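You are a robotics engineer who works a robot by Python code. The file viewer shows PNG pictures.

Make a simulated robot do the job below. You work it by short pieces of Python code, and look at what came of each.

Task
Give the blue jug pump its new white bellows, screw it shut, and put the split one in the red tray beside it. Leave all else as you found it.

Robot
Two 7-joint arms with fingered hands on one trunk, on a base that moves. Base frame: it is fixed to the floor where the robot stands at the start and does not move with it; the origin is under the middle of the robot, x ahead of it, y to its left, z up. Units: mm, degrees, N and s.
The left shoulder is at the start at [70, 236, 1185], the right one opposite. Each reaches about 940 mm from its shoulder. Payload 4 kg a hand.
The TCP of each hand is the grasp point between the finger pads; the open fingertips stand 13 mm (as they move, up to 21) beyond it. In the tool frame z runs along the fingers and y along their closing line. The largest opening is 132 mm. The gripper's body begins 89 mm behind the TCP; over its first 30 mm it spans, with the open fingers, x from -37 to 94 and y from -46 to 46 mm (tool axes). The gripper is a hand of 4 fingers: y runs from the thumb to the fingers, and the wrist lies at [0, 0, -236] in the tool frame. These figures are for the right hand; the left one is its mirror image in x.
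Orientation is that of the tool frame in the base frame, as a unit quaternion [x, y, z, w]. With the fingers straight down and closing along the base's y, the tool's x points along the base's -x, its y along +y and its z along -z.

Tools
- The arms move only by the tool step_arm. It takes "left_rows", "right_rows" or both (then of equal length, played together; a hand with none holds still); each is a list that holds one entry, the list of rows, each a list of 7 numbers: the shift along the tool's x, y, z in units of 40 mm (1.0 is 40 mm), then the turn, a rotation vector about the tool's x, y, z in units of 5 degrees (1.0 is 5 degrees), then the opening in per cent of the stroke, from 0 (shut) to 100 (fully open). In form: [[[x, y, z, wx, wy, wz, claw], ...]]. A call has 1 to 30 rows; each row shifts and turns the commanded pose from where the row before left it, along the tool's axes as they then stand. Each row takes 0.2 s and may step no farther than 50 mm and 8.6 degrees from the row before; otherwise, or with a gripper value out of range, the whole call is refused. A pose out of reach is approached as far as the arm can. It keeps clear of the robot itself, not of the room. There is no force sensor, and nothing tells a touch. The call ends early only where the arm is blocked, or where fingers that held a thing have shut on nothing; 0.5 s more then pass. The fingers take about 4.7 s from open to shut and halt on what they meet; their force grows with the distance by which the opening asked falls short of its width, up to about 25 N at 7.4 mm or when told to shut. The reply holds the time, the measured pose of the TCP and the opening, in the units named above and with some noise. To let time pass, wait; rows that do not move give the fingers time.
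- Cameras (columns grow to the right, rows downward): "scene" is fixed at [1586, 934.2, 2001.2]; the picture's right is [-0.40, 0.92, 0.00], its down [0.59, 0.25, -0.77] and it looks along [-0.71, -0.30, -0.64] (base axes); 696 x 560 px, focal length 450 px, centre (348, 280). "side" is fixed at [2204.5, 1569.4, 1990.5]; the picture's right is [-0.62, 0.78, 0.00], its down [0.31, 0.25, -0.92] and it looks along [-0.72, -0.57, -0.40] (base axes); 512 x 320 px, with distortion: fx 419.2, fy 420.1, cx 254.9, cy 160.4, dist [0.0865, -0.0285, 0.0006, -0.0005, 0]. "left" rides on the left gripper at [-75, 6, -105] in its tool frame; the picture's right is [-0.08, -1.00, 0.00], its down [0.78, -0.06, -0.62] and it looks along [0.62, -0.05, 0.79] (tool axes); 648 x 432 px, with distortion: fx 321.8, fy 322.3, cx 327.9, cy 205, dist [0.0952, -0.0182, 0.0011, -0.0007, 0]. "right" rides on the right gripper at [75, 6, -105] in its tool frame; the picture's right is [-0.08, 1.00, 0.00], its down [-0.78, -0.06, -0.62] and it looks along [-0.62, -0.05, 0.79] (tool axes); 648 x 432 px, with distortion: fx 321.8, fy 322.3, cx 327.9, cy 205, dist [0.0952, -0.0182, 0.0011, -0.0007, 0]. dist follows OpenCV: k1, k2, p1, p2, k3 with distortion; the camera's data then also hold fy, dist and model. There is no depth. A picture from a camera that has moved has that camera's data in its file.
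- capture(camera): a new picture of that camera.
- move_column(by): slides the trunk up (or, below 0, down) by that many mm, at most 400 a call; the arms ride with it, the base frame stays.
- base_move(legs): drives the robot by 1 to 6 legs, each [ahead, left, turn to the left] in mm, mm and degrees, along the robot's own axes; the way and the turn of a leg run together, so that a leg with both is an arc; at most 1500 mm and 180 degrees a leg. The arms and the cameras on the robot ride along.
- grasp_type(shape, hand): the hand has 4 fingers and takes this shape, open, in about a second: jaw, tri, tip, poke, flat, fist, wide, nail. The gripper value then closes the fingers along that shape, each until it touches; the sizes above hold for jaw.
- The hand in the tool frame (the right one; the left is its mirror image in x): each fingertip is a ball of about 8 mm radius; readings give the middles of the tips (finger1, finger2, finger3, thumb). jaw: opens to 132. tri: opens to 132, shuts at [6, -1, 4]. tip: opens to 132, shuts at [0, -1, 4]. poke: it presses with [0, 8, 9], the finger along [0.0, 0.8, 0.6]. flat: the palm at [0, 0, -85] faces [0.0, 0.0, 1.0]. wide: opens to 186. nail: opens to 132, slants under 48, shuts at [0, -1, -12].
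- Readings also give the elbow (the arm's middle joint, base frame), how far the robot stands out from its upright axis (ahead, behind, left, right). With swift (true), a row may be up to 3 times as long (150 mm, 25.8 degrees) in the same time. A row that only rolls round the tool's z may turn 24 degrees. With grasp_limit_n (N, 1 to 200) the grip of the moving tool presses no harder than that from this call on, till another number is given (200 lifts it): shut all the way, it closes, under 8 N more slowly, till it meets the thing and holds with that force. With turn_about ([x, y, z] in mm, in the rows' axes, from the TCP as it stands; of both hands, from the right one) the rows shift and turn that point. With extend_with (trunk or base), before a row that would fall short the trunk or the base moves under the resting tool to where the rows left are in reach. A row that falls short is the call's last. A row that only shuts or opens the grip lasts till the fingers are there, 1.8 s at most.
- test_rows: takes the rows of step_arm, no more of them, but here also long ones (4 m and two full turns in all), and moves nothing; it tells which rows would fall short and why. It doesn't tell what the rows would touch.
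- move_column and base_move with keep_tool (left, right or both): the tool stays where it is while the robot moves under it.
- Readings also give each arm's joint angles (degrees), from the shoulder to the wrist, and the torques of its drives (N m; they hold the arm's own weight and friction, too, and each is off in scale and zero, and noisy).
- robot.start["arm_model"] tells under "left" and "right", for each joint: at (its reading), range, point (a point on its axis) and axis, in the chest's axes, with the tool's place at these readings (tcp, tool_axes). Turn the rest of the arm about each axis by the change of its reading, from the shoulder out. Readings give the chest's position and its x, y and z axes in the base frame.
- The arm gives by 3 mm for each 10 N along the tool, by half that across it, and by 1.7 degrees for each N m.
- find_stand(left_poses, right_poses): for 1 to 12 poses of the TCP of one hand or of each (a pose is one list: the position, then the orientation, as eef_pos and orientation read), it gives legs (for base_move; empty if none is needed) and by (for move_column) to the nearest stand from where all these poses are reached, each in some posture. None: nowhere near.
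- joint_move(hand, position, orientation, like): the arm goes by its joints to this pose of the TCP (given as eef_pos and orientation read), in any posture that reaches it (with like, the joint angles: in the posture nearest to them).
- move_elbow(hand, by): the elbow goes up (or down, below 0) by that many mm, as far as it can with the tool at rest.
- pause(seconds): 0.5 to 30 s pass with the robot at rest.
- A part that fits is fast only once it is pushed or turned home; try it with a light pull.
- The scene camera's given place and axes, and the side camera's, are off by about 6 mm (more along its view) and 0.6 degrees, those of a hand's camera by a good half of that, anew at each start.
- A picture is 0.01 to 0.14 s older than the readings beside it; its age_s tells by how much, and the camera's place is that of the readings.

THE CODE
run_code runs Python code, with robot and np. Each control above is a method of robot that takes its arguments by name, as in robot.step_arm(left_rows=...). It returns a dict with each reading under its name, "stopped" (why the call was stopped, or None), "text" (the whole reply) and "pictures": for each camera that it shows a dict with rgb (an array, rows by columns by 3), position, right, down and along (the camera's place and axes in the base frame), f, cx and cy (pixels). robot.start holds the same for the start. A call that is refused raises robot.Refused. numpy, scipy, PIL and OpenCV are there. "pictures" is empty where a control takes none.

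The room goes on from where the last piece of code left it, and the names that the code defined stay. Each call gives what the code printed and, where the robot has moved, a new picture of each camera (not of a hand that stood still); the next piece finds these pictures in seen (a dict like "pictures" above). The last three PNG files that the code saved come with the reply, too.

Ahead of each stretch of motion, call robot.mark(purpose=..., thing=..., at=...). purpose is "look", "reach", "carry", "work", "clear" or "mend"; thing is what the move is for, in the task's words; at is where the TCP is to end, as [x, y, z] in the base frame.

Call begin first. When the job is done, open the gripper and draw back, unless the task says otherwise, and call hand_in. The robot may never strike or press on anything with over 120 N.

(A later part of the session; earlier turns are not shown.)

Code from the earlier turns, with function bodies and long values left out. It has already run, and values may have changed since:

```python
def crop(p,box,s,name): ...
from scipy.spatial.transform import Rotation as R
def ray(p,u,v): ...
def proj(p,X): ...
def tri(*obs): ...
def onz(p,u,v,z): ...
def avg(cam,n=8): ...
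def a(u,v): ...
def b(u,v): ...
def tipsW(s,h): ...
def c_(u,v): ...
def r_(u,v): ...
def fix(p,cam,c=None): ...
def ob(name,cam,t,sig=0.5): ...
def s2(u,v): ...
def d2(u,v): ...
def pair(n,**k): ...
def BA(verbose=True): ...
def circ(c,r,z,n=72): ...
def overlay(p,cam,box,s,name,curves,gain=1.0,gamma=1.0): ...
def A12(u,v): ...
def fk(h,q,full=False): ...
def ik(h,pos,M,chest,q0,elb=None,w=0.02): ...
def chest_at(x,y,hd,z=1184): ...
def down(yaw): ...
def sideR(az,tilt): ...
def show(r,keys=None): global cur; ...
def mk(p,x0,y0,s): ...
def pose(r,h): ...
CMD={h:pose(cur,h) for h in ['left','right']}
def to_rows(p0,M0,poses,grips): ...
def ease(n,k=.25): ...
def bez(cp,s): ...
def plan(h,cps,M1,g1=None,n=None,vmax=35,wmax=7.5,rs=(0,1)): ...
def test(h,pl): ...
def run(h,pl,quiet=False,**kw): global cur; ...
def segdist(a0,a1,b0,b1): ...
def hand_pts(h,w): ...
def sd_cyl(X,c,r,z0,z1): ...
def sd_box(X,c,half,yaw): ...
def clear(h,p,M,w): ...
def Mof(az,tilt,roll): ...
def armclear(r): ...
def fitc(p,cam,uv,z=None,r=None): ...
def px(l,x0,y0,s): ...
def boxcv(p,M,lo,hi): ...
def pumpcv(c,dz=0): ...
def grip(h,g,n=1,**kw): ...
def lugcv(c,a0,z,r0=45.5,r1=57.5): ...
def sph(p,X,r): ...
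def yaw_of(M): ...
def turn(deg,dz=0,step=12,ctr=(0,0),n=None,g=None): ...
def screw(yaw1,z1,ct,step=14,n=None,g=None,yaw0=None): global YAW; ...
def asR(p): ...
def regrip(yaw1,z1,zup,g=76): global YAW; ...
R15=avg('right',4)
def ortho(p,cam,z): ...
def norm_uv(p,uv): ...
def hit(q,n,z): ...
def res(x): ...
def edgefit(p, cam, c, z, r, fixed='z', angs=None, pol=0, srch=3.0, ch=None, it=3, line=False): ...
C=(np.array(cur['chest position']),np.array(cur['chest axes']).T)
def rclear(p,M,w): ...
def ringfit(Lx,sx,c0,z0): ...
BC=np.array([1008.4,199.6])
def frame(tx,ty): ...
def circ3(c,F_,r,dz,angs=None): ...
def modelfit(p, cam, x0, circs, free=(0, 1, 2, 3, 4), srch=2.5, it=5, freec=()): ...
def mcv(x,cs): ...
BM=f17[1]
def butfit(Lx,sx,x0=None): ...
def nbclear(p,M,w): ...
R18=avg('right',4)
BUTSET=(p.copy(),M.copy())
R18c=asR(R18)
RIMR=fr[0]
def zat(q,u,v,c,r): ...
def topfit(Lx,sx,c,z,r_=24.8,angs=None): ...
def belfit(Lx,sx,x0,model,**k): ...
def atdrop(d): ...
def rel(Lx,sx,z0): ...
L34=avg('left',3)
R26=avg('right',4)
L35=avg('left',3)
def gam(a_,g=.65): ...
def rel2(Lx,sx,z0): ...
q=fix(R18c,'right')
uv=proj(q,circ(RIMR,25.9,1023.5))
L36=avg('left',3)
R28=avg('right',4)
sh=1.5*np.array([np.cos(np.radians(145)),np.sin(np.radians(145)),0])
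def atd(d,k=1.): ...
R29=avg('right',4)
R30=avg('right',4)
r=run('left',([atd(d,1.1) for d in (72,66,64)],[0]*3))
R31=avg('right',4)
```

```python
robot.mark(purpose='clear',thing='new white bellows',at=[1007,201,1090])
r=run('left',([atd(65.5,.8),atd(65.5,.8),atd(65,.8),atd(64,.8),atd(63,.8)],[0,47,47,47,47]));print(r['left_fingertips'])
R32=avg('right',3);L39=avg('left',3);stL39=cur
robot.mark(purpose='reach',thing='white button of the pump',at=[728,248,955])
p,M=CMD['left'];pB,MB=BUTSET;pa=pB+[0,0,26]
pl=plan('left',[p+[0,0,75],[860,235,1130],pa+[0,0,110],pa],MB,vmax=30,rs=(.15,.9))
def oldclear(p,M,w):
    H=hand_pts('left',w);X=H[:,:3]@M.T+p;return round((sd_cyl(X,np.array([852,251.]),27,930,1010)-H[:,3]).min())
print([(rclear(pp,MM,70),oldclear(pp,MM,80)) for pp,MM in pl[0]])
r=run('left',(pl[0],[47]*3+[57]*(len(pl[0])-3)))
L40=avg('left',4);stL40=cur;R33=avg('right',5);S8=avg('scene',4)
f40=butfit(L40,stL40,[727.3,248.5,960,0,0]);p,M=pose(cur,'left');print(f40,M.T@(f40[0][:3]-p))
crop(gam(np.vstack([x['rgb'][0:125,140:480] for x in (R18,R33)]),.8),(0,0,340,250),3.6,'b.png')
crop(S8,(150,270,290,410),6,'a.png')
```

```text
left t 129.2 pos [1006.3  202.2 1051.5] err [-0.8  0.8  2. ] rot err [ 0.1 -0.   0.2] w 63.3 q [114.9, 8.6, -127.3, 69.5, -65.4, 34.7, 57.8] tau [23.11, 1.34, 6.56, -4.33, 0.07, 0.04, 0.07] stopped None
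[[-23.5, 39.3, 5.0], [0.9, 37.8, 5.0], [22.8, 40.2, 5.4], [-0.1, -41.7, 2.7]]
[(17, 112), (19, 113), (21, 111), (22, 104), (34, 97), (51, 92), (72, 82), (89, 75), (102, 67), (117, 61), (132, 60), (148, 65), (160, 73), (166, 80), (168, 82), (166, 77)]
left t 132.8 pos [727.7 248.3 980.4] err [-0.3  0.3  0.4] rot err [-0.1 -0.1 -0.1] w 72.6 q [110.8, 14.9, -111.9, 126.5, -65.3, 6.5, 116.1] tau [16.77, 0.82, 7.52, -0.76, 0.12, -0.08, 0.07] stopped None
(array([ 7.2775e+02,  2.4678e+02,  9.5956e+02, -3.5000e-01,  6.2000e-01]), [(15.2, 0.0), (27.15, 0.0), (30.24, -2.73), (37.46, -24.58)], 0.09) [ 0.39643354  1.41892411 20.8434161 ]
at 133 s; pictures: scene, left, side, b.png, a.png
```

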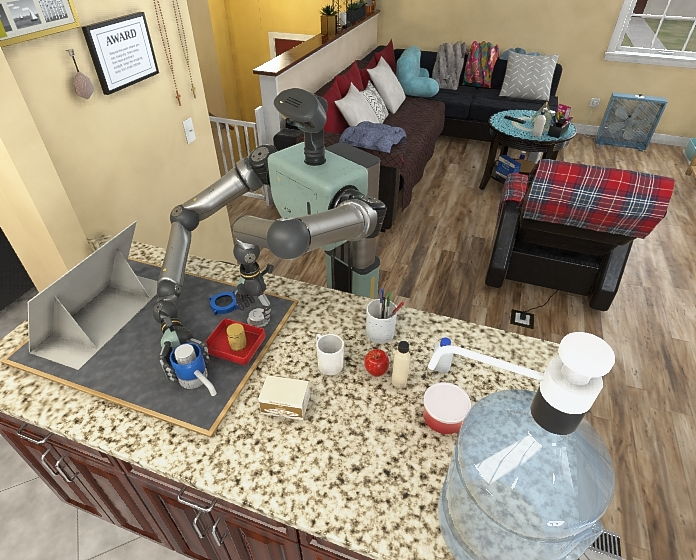

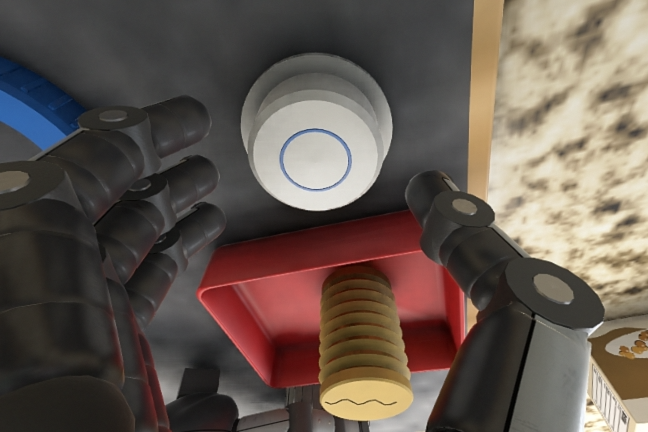

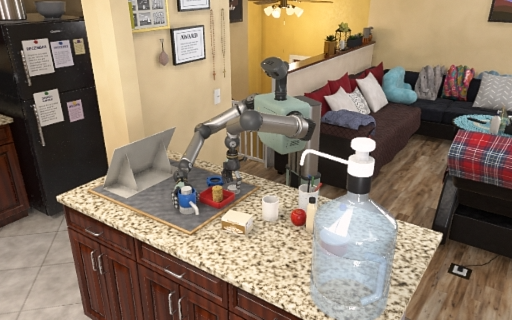

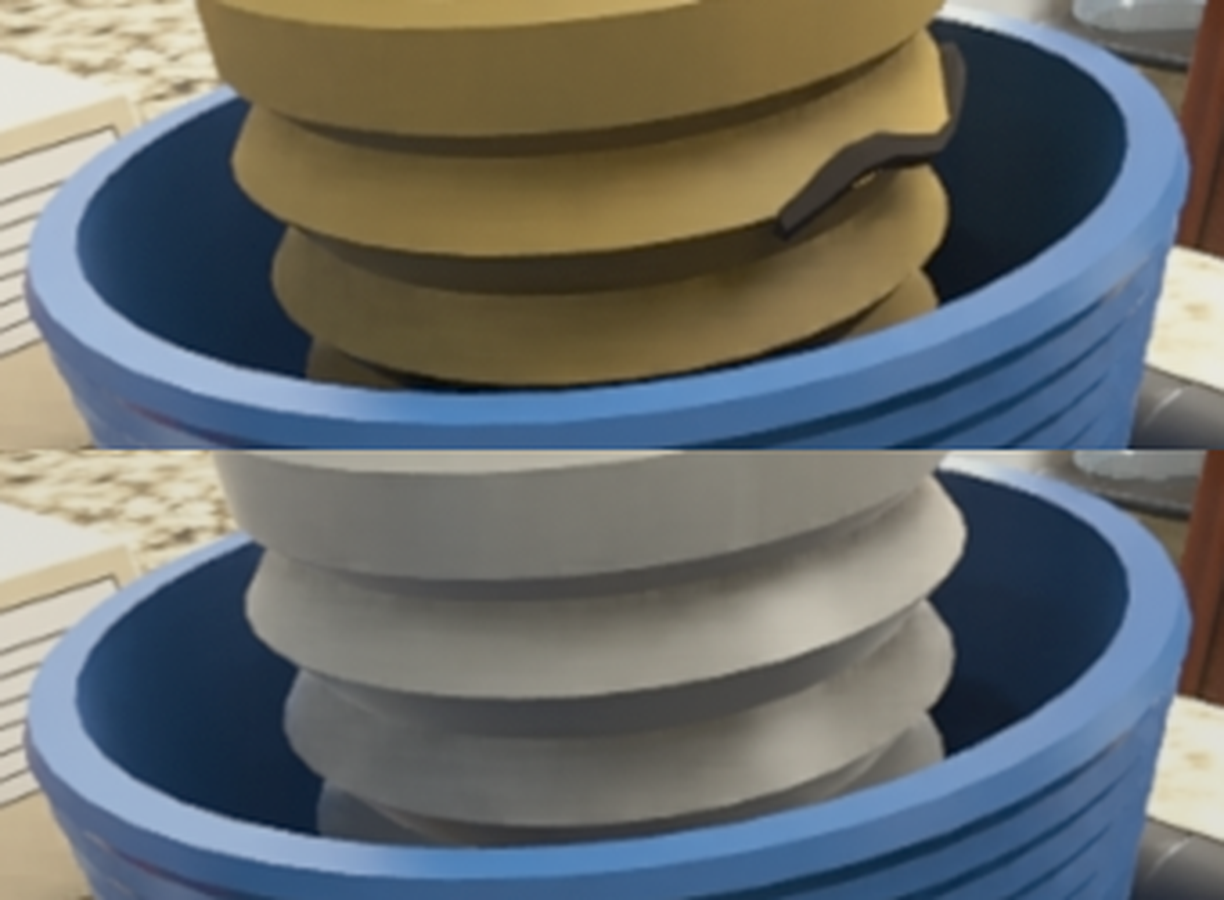

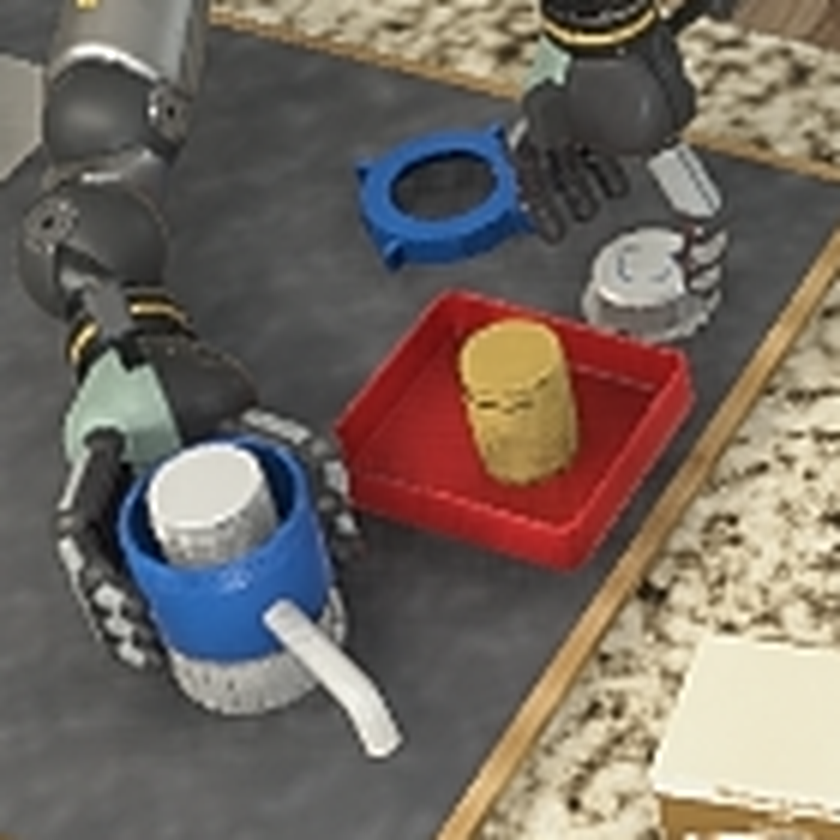

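```python
p,M=CMD['left']
r=run('left',plan('left',[p+M@[0.2,0,24.8]],M,g1=55,n=4))
r=grip('left',0);print(r['left_fingertips'])
L41=avg('left',4);stL41=cur
f41=butfit(L41,stL41);p,M=pose(cur,'left');bt=M.T@(f41[0][:3]-p);print(f41,bt)
ft_=np.array(r['left_fingertips'])
if 30<ft_[1,1]<38 and np.abs(f41[0][3:5]).max()<4:
    robot.mark(purpose='carry',thing='white button, onto the new bellows',at=[1008,201,1054])
    p,M=CMD['left'];Mi=down(245);pi_=np.array([1008.6,199.5,1083])-Mi@[bt[0],bt[1],0]
    pl=plan('left',[p+[0,0,150],[850,225,1140],pi_+[0,0,50],pi_],Mi,vmax=28,rs=(.15,.9))
    print([(int(pp[0]),int(pp[2]-25),rclear(pp,MM,60),oldclear(pp,MM,60)) for pp,MM in pl[0]])
    r=run('left',pl)
    L42=avg('left',5);stL42=cur;R34=avg('right',4)
    f42=butfit(L42,stL42);p,M=pose(cur,'left');print(f42,M.T@(f42[0][:3]-p))
    rim=modelfit(L42,'left',[1008,199.3,1036.7,0,0],[[38.0,0,155+np.r_[-60:50:3],'e']],free=(0,1),srch=2.5,it=7);print(rim)
    overlay(L42,'left',(200,20,440,260),4.5,'a.png',mcv(f42[0],BM)+mcv(rim[0],rim[1]))
```

```text
left t 134.0 pos [727.6 247.1 957.1] err [-0.6 -0.8  1.9] rot err [-0.1 -0.2 -0.2] w 72.1 q [108.6, 13.7, -114.5, 125.4, -63.8, 3.3, 115.4] tau [17.15, 1.23, 7.85, -0.36, -0.03, 0.02, 0.07] stopped None
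left t 136.3 pos [727.7 247.3 957.4] err [-0.5 -0.6  2.2] rot err [-0.1 -0.1 -0.2] w 48.1 q [108.6, 13.8, -114.5, 125.4, -63.8, 3.3, 115.4] tau [16.41, 0.58, 7.51, -0.76, 0.02, 0.01, 0.05] stopped None
[[-22.2, 26.1, 5.4], [0.5, 34.9, 4.6], [22.8, 26.6, 4.3], [0.3, -35.6, 2.5]]
(array([7.2634e+02, 2.4830e+02, 9.6091e+02, 7.3000e-01, 5.8000e-01]), [(15.2, 0.0), (27.15, 0.0), (30.24, -2.73), (37.46, -24.58)], 0.11) [-1.56644432 -0.60311279 -3.51457069]
[(728, 937, 163, 65), (729, 950, 165, 73), (731, 968, 165, 77), (738, 992, 159, 71), (749, 1016, 151, 64), (765, 1038, 138, 61), (784, 1056, 125, 63), (807, 1070, 113, 70), (831, 1080, 102, 80), (856, 1088, 91, 87), (882, 1093, 71, 94), (909, 1095, 54, 102), (935, 1095, 40, 108), (961, 1091, 33, 116), (985, 1084, 32, 123), (1001, 1075, 30, 128), (1008, 1064, 28, 128), (1009, 1058, 27, 125)]
left t 140.3 pos [1008.   199.  1083.9] err [-1.8  0.7  0.9] rot err [ 0.3 -0.2  0. ] w 48.0 q [118.8, 5.4, -130.5, 67.1, -66.4, 40.1, 57.0] tau [23.54, 1.94, 6.17, -4.79, 0.07, -0.02, 0.08] stopped None
(array([1.00795e+03, 1.98080e+02, 1.08910e+03, 1.08000e+00, 5.90000e-01]), [(15.2, 0.0), (27.15, 0.0), (30.24, -2.73), (37.46, -24.58)], 0.11) [ 0.34628424  0.82244615 -5.20505231]
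(array([1008.01,  199.8 , 1036.7 ,    0.  ,    0.  ]), [(38.0, 0.0)], 0.07)
at 140 s; pictures: scene, left, side, a.png
```

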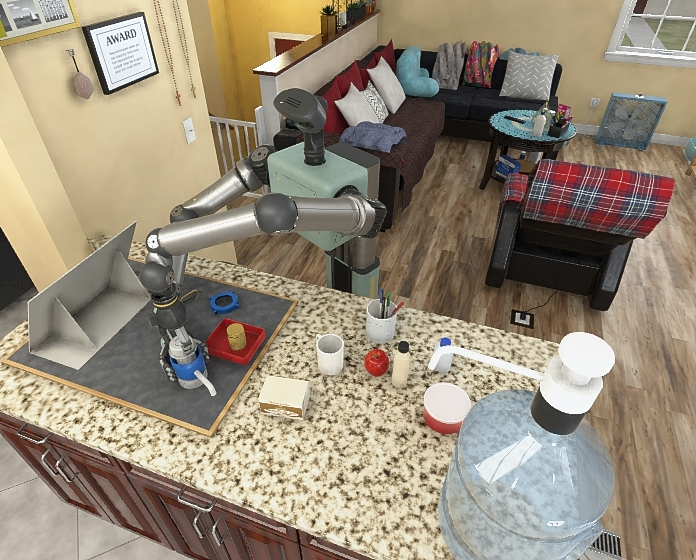

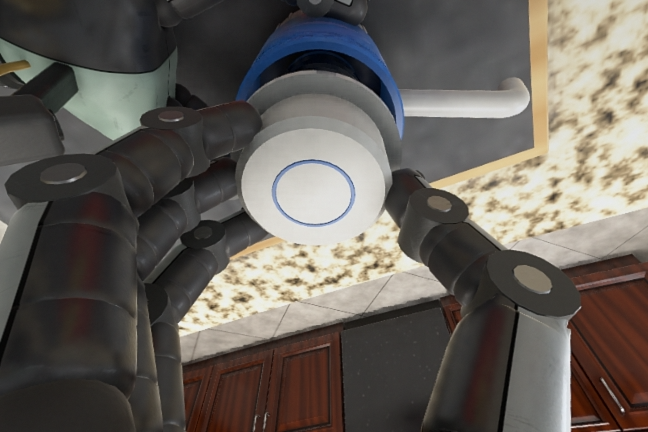

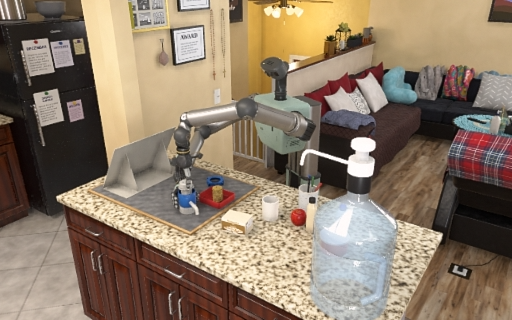

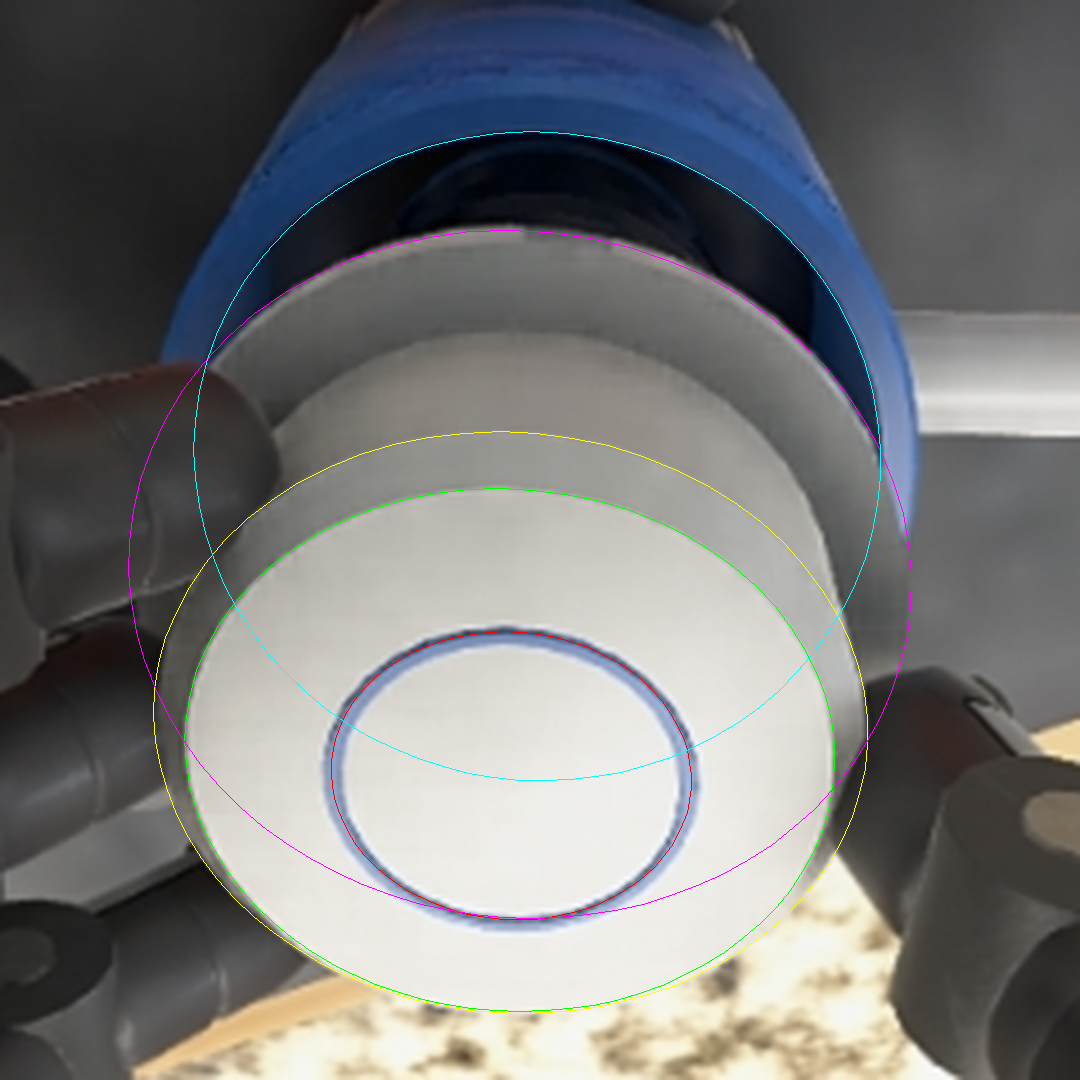

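```python
p,M=CMD['left'];M2=R.from_rotvec(np.radians([-.8,-.4,0])).as_matrix()@M
fb_=np.array([0,1,23.]);bot0=p+M@fb_+[.35,1.2,0]
def bdrop(d,s=(0,0)): return (bot0+[s[0],s[1],-d]-M2@fb_,M2)
r=run('left',([bdrop(d) for d in (3,8,14,19,21.5)],[0]*5))
L43=avg('left',5);stL43=cur;R35=avg('right',5)
f43=butfit(L43,stL43);print(f43,f43[0][:3]+frame(*f43[0][3:5])@[0,0,-28.5])
rim=modelfit(L43,'left',[1008,199.3,1036.7,0,0],[[38.0,0,155+np.r_[-50:40:3],'e']],free=(0,1),srch=1.5,it=7);print(rim)
print('R flange',modelfit(asR(R35),'right',[1009.3,199,1038,0,0],[[37.4,0,235+np.arange(-60,61,3),'e']],free=(0,1,2),srch=3,it=8),RIMR)
overlay(R35,'right',(100,0,520,220),3,'b.png',[],gamma=.8)
overlay(L43,'left',(200,20,440,260),4,'a.png',mcv(f43[0],BM)+mcv(rim[0],rim[1]))
```

```text
left t 141.6 pos [1008.1  199.8 1062.7] err [-1.9 -0.   1.2] rot err [ 0.2 -0.3  0. ] w 48.0 q [116.9, 7.5, -129.3, 69.7, -64.6, 36.2, 58.6] tau [23.06, 1.51, 6.38, -4.53, 0.09, -0.05, 0.08] stopped None
(array([1.00747e+03, 2.00160e+02, 1.06643e+03, 3.20000e-01, 2.00000e-02]), [(15.2, 0.0), (27.15, 0.0), (30.24, -2.73), (37.46, -24.58)], 0.1) [1007.46005168  200.3191732  1037.93044623]
(array([1009.02,  199.64, 1036.7 ,    0.  ,    0.  ]), [(38.0, 0.0)], 0.07)
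R flange (array([1008.15,  198.71, 1036.18,    0.  ,    0.  ]), [(37.4, 0.0)], 0.13) [1009.26  198.94 1035.08    0.      0.  ]
at 142 s; pictures: scene, left, side, b.png, a.png
```

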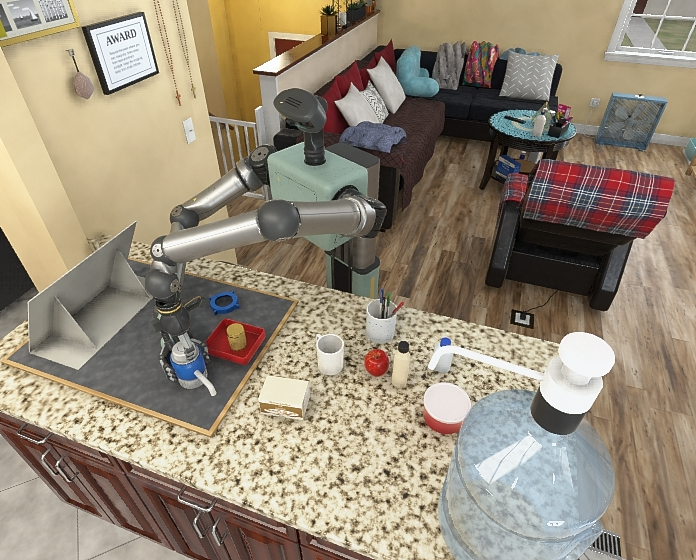

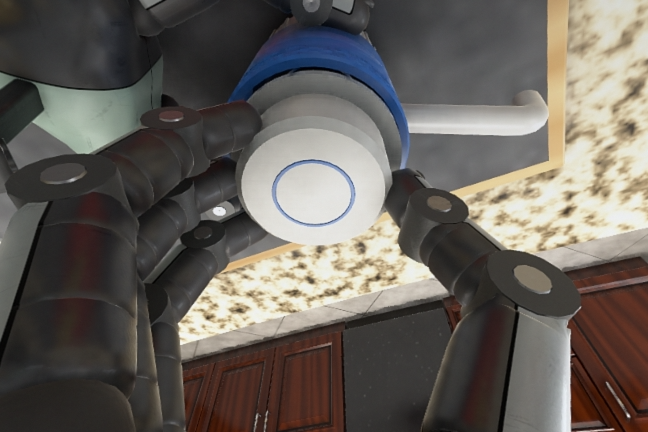

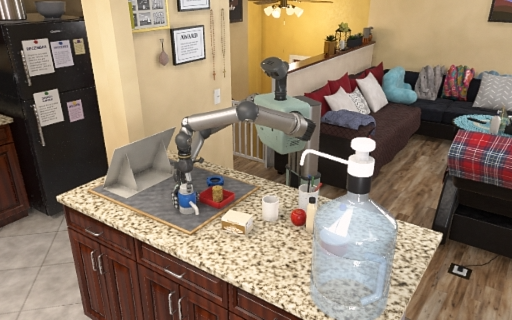

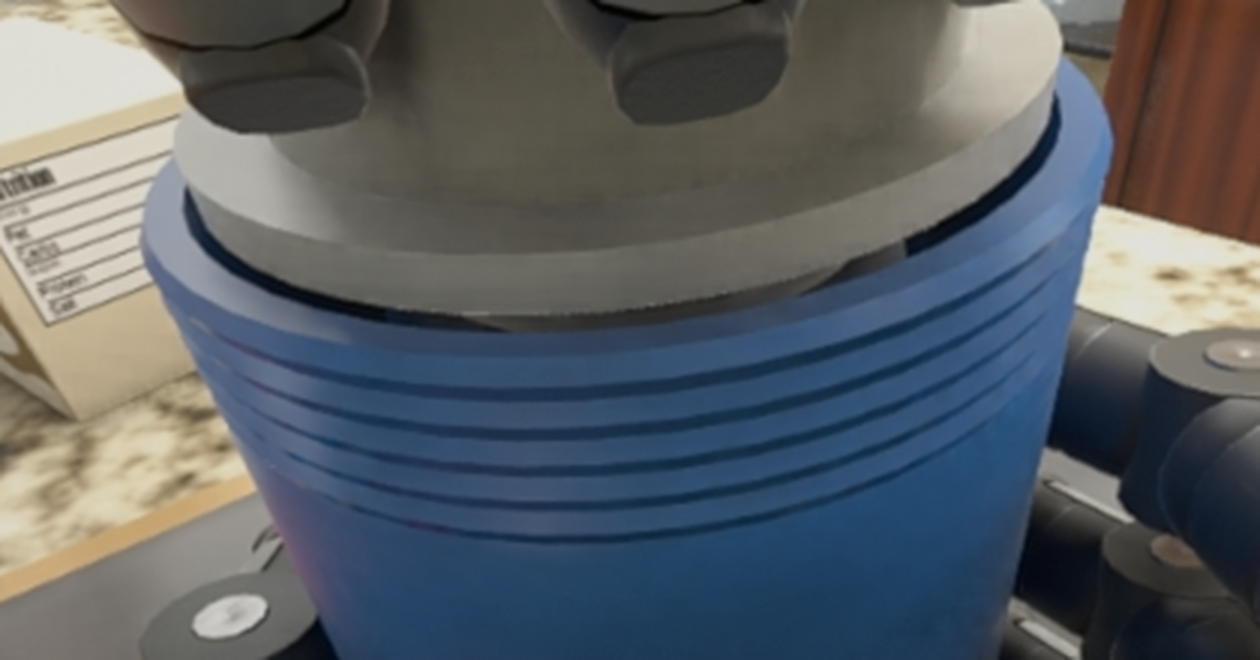

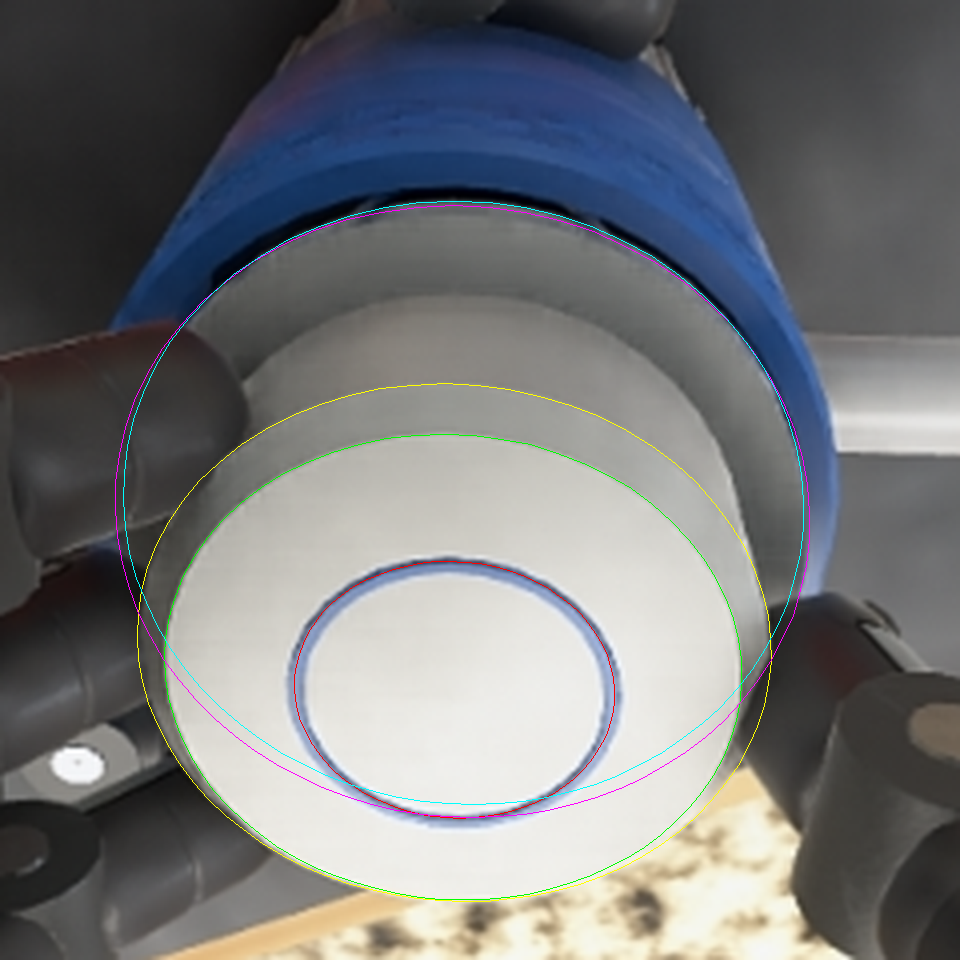

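```python
s_=(.4,-.2)
r=run('left',([bdrop(d,s_) for d in (23,25.5,28,30.5,32)],[0]*5));print(r['right_joint torques'])
L44=avg('left',4);stL44=cur;R36=avg('right',4)
print(butfit(L44,stL44))
crop(gam(np.vstack([x['rgb'][0:135,130:490] for x in (R15,R36)]),.7),(0,0,360,270),3.4,'b.png')
```

```text
left t 142.8 pos [1008.9  199.4 1054.8] err [-1.5 -0.2  3.8] rot err [ 0.1 -0.1  0. ] w 48.0 q [116.0, 7.5, -129.2, 69.5, -64.0, 35.5, 58.8] tau [20.15, 0.34, 5.35, -3.86, -0.01, -0.04, 0.06] stopped None
[20.41, 0.89, 9.05, 1.86, 1.84, 0.36, 0.19]
(array([ 1.00938e+03,  1.98220e+02,  1.05640e+03,  2.00000e-02,
       -5.20000e-01]), [(15.2, 0.0), (27.15, 0.0), (30.24, -2.73), (37.46, -24.58)], 0.1)
at 143 s; pictures: scene, left, side, b.png
```

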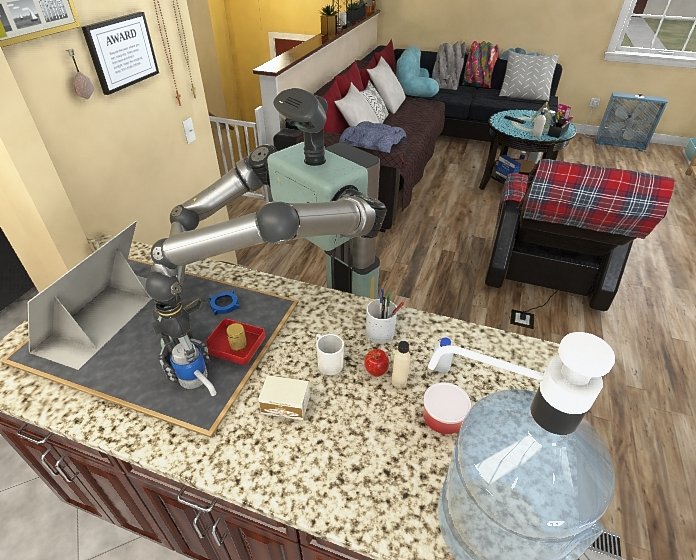

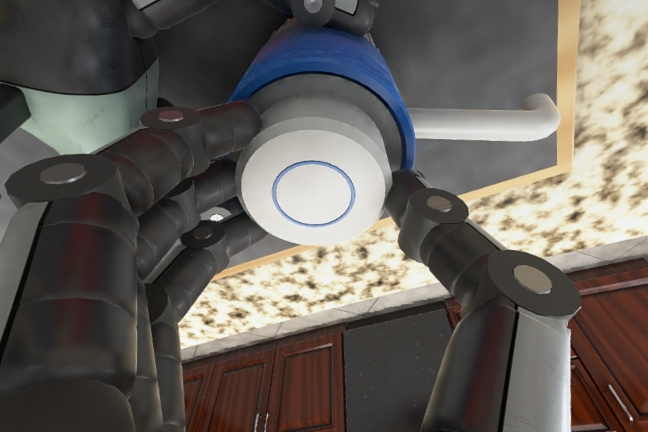

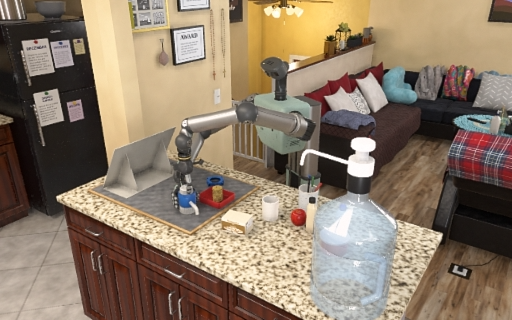

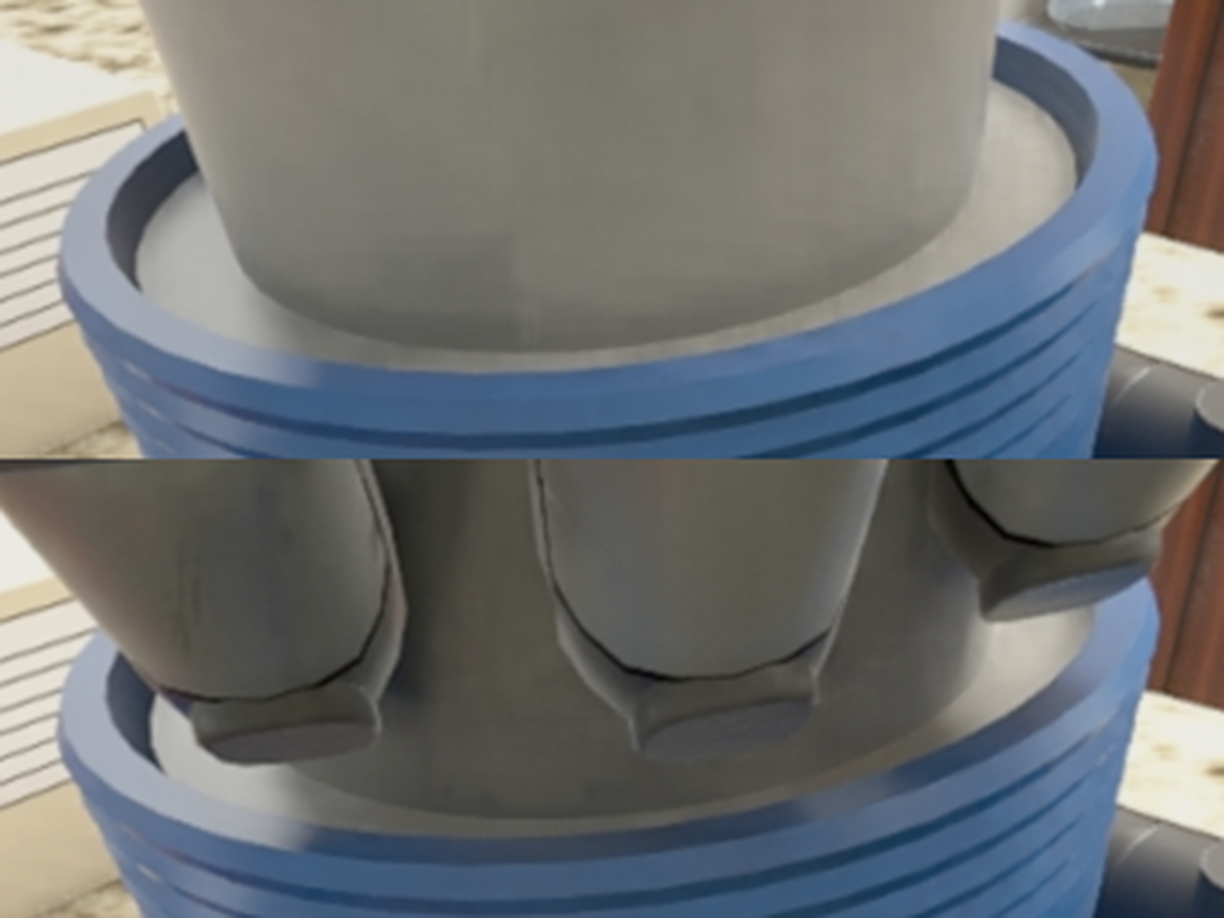

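```python
robot.mark(purpose='clear',thing='white button of the pump',at=[1008,200,1095])
s2_=(-.5,.4)
r=run('left',([bdrop(30,s2_),bdrop(30,s2_)],[0,56]))
R37=avg('right',3)
p,M=CMD['left'];RC_=np.array([710.3,100.7])
Mg=down(317);pg=np.r_[RC_,980]-Mg@[0,-1.5,0]
pl=plan('left',[p+[0,0,90],[850,230,1160],pg+[0,30,130],pg],Mg,vmax=30,rs=(.15,.85))
pl=(pl[0],[56]*4+[80]*(len(pl[0])-4));test('left',pl)
print([(rclear(pp,MM,g*1.32),oldclear(pp,MM,105),clear('left',pp,MM,105)['tray']) for (pp,MM),g in zip(*pl)],rclear(pg-[0,0,30],Mg,105))
test('left',(pl[0]+[(pg-[0,0,31],Mg)],pl[1]+[80]))
print(ik('left',pg-[0,0,31],Mg,C,np.array([106,-8,-112,98,-63,13,170.]))[:2])
```

```text
left t 144.4 pos [1009.4  200.5 1053.8] err [-0.1  0.3  0.8] rot err [ 0.2 -0.3  0.2] w 74.5 q [115.9, 7.5, -129.1, 69.7, -64.1, 35.4, 58.9] tau [23.49, 1.32, 6.35, -4.74, 0.05, 0.03, 0.06] stopped None
every row is in reach
left fingertips at the last pose, as now bent (base frame): [[728.0, 51.0, 976.0], [745.0, 68.0, 976.0], [760.0, 85.0, 976.0], [676.0, 131.0, 978.0]]
[(16, 118, 89), (18, 121, 99), (19, 123, 112), (22, 123, 125), (20, 127, 137), (30, 115, 143), (42, 105, 143), (54, 101, 143), (67, 97, 139), (78, 93, 132), (80, 96, 123), (75, 107, 118), (63, 123, 111), (52, 131, 98), (44, 134, 85), (38, 144, 80), (35, 151, 80), (35, 155, 80), (36, 156, 81)] 45
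every row is in reach
left fingertips at the last pose, as now bent (base frame): [[728.0, 51.0, 945.0], [745.0, 68.0, 945.0], [760.0, 85.0, 945.0], [676.0, 131.0, 947.0]]
(array([ 101.62872995,   -6.88074132, -108.61011968,   96.2659739 ,
        -68.84231798,    9.23517278,  172.        ]), np.float64(0.004447852707036356))
at 144 s; pictures: scene, left, side
```

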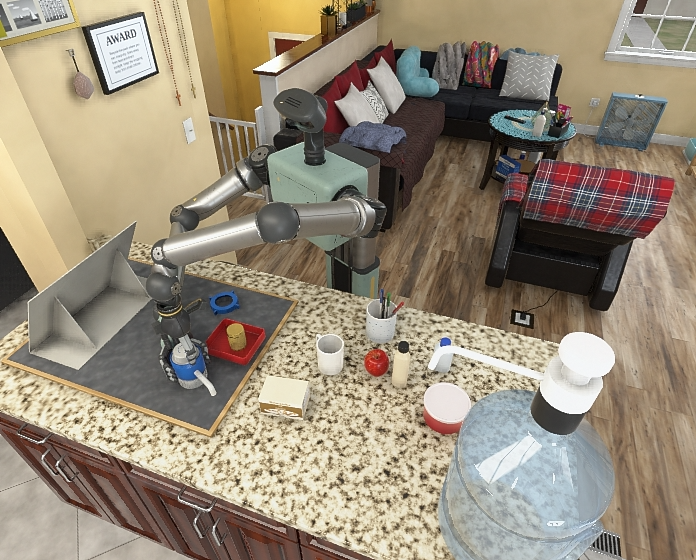

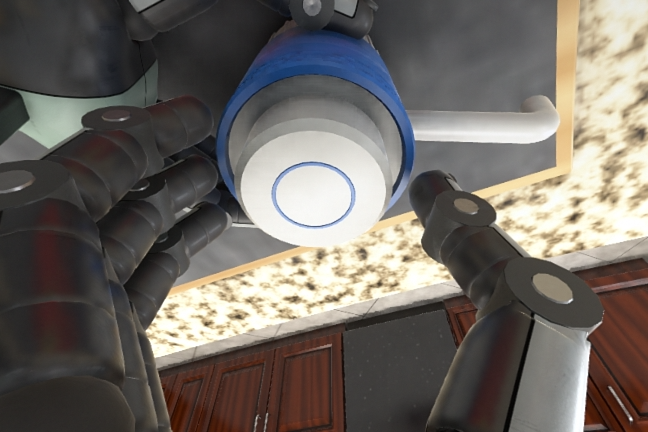

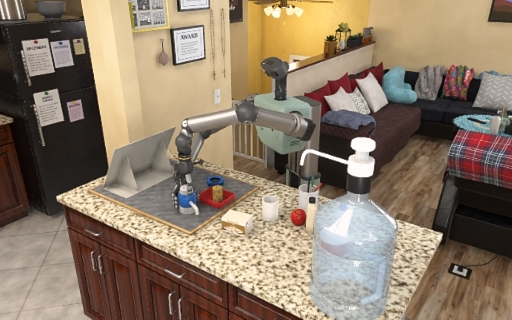

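```python
robot.mark(purpose='reach',thing='screw ring of the pump',at=[711,100,950])
r=run('left',pl)
L45=avg('left',4);stL45=cur;R38=avg('right',4)
def ringfit2(Lx,sx,x0,model=None,**k):
    p,M=pose(sx,'left');cd=yaw_of(M)-90;model=model or RM
    f=modelfit(Lx,'left',x0,[[*model[0],cd+np.r_[-32:33:4,148:213:4,58:123:4,-122:-57:4],'e'],[*model[1],cd+np.r_[-85:86:4],'e']],**k)
    return f,(M.T@(f[0][:3]-p)).round(2)
f,o=ringfit2(L45,stL45,[*RC_,951.5,0,0],[(45.5,0),(31.8,0)],free=(0,1,2),freec=[(1,0)],srch=3.5,it=7);print(f,o);RM=f[1]
overlay(L45,'left',(160,0,480,260),3.5,'a.png',mcv(f[0],RM)+lugcv(f[0],317+45,f[0][2]-1.5))
crop(gam(np.vstack([x['rgb'][0:135,130:490] for x in (R15,R38)]),.7),(0,0,360,270),3.,'b.png')
```

```text
left t 149.2 pos [708.5  98.5 981. ] err [-2.9 -1.2  1. ] rot err [ 0.2 -0.1  0. ] w 105.2 q [103.5, -6.1, -104.3, 97.3, -72.8, 11.2, 172.5] tau [18.08, 2.4, 8.59, -1.55, 0.02, 0.06, 0.04] stopped None
(array([709.1 , 100.43, 952.04,   0.  ,   0.  ]), [(45.5, 0.0), (30.85, 0.0)], 0.05) [ 1.74 -0.85 28.97]
at 149 s; pictures: scene, left, side, a.png, b.png
```

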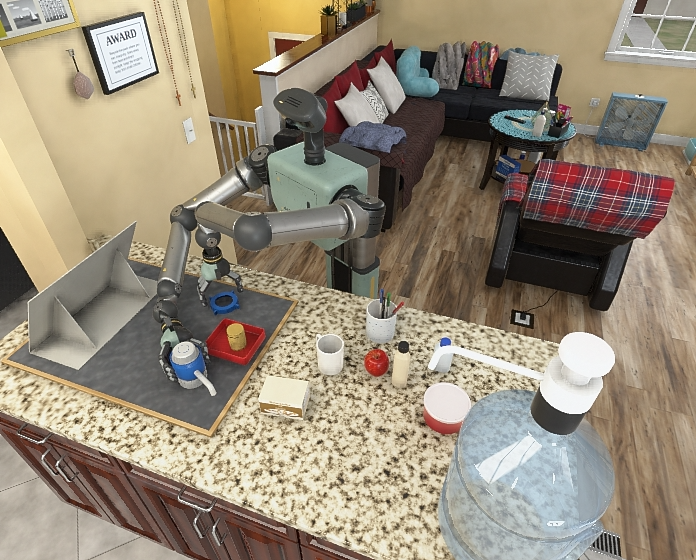

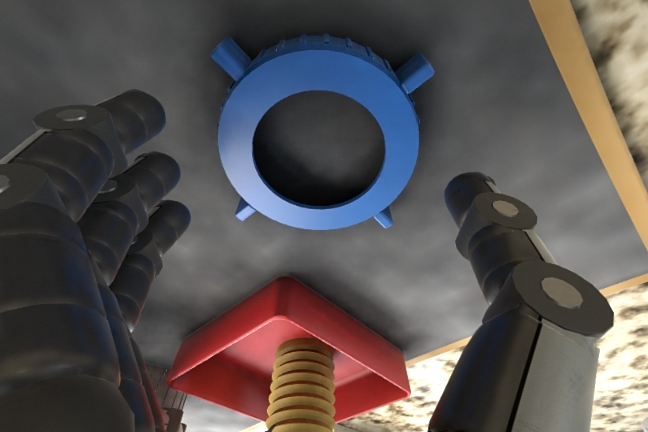

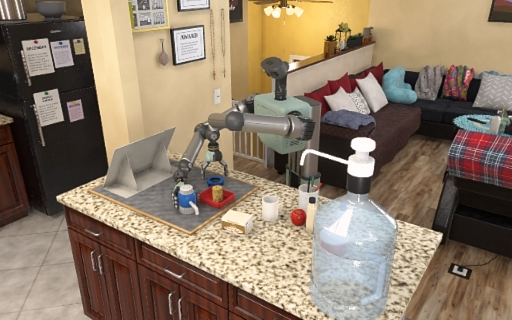

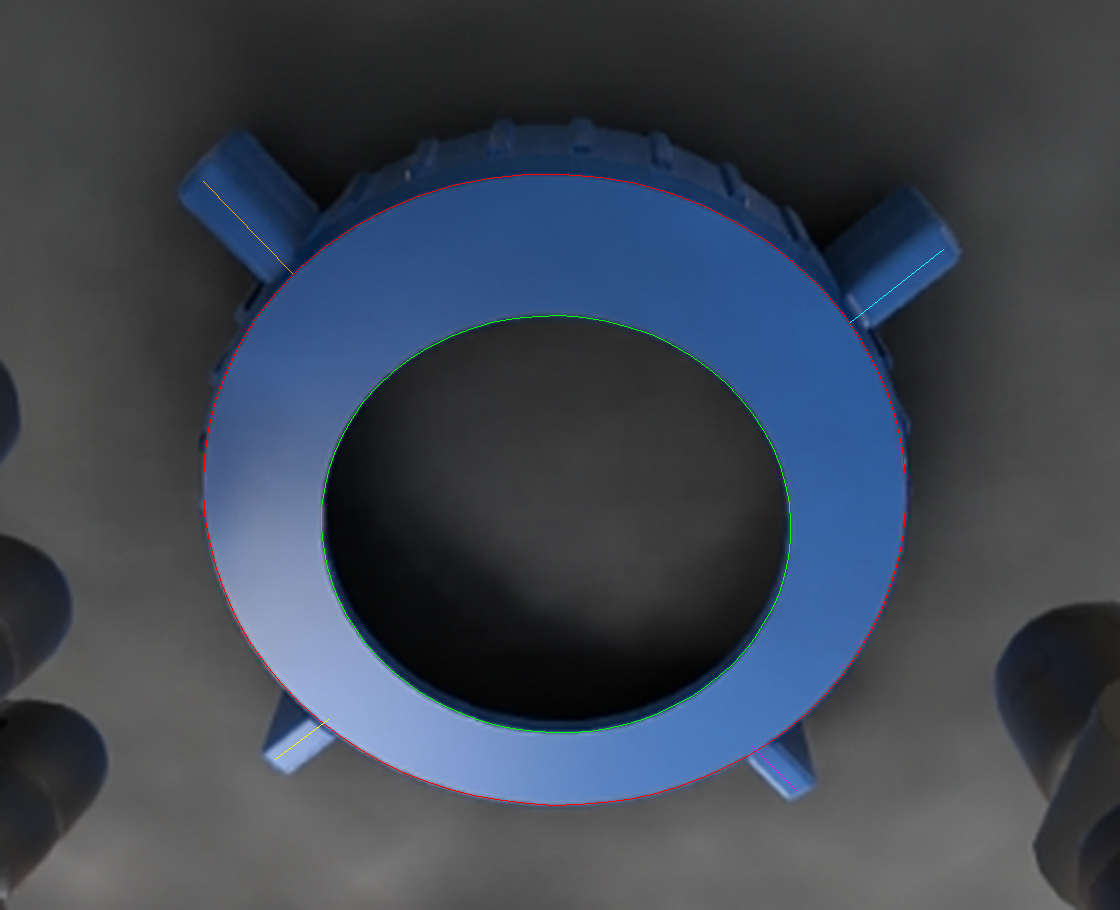

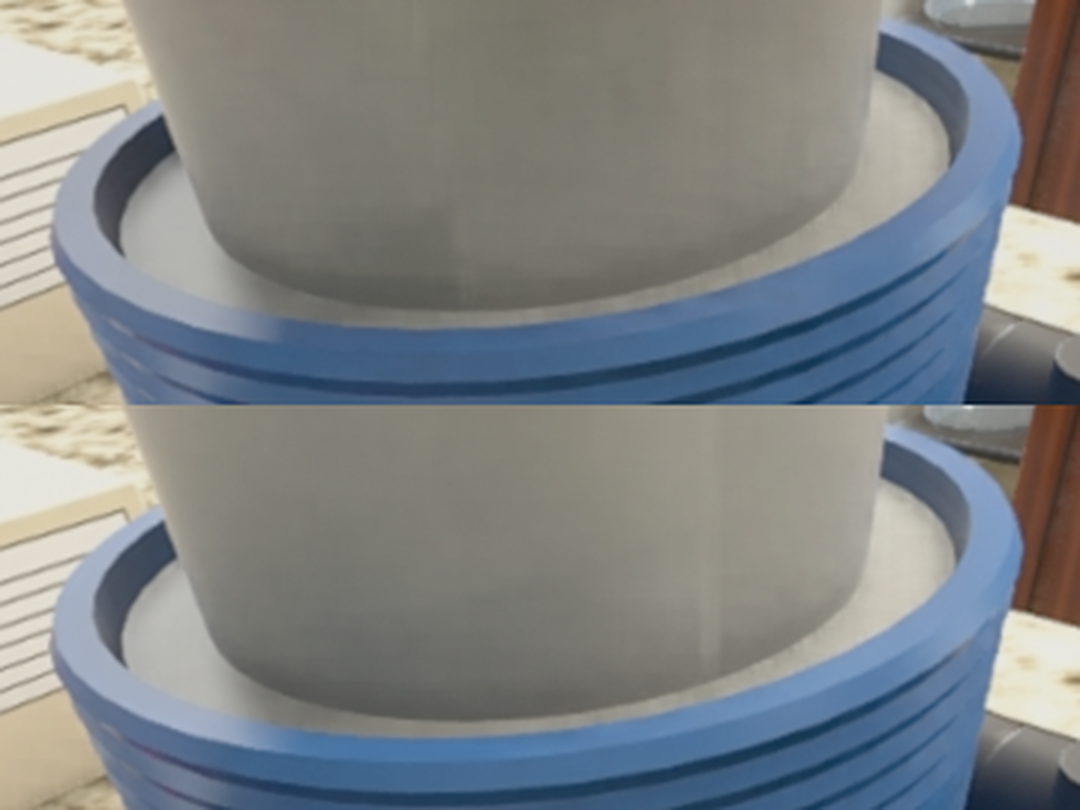

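```python
p,M=CMD['left']
r=run('left',plan('left',[p+M@[1.5,0.3,31]],M,g1=79,n=5))
r=grip('left',0);ft_=np.array(r['left_fingertips']);print(ft_.tolist())
L46=avg('left',4);stL46=cur;p,M=pose(cur,'left')
f,o=ringfit2(L46,stL46,[*(p+M@[0,-1,-2]),0,0],srch=3,it=7);print(f,o)
if 46<ft_[1,1]<54 and np.abs(f[0][3:5]).max()<3:
    robot.mark(purpose='carry',thing='screw ring, onto the pump',at=[1010,200,1047])
    p,M=CMD['left'];Mi=down(345);pi_=np.array([1009.0,199.8,1084])-Mi@[0,-1.3,0]
    pl=plan('left',[p+[0,20,150],[820,235,1150],pi_+[0,15,55],pi_],Mi,vmax=28,rs=(.3,.9))
    print([(int(pp[0]),int(pp[2]-18),rclear(pp,MM,92),oldclear(pp,MM,92)) for pp,MM in pl[0]])
    r=run('left',pl);YAW=345
    L47=avg('left',5);stL47=cur;p,M=pose(cur,'left')
    f47,o=ringfit2(L47,stL47,[*(p+M@[0,-1,-2]),0,0],srch=3,it=7);print(f47,o)
    e=edgefit(L47,'left',BC,1057,15.2,line=True,srch=4)[0];e=edgefit(L47,'left',e,e[2],15.2,fixed='r',line=True)[0];print('button',e)
    overlay(L47,'left',(160,10,480,290),3.5,'a.png',mcv(f47[0],RM)+[circ(e,15.2,e[2])])
```

```text
left t 150.6 pos [712.9 100.3 950.9] err [ 0.3 -0.3  1.9] rot err [ 0.3 -0.   0. ] w 105.1 q [100.3, -6.4, -106.8, 96.2, -71.2, 8.2, 171.6] tau [17.79, 2.03, 8.47, -0.84, 0.11, -0.15, 0.05] stopped None
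left t 152.6 pos [713.  100.3 951.1] err [ 0.4 -0.3  2.1] rot err [ 0.2 -0.1  0. ] w 80.8 q [100.3, -6.4, -106.8, 96.3, -71.2, 8.1, 171.6] tau [18.22, 1.68, 8.88, -1.03, 0.08, 0.07, 0.06] stopped None
[[-23.4, 47.8, 4.8], [-0.1, 52.2, 4.2], [23.9, 45.3, 5.0], [-0.2, -53.7, 4.3]]
(array([7.0965e+02, 1.0039e+02, 9.5186e+02, 8.0000e-02, 2.0000e-02]), [(45.5, 0.0), (30.85, 0.0)], 0.07) [-2.22 -2.51 -0.76]
[(712, 937, 45, 147), (713, 949, 43, 148), (715, 966, 43, 146), (719, 987, 43, 138), (727, 1010, 49, 126), (739, 1032, 59, 116), (754, 1050, 69, 107), (772, 1066, 77, 100), (792, 1079, 75, 98), (815, 1090, 75, 100), (838, 1098, 66, 99), (863, 1103, 53, 97), (889, 1106, 43, 99), (915, 1107, 41, 99), (942, 1105, 46, 99), (968, 1100, 58, 100), (989, 1092, 69, 102), (1003, 1082, 75, 103), (1009, 1072, 69, 100), (1010, 1066, 66, 97)]
left t 157.7 pos [1008.8  198.9 1087.7] err [-1.5 -0.6  3.7] rot err [-0.  -0.3  0.2] w 80.6 q [116.0, 7.0, -124.0, 64.8, -73.2, 35.6, 152.6] tau [23.86, 1.54, 6.19, -4.38, -0.06, -0.1, 0.06] stopped None
(array([ 1.00669e+03,  1.97310e+02,  1.08851e+03, -4.40000e-01,
       -4.70000e-01]), [(45.5, 0.0), (30.85, 0.0)], 0.08) [-2.08 -1.63 -0.82]
button [1006.21  199.97 1058.63   15.2 ]
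at 158 s; pictures: scene, left, side, a.png
```

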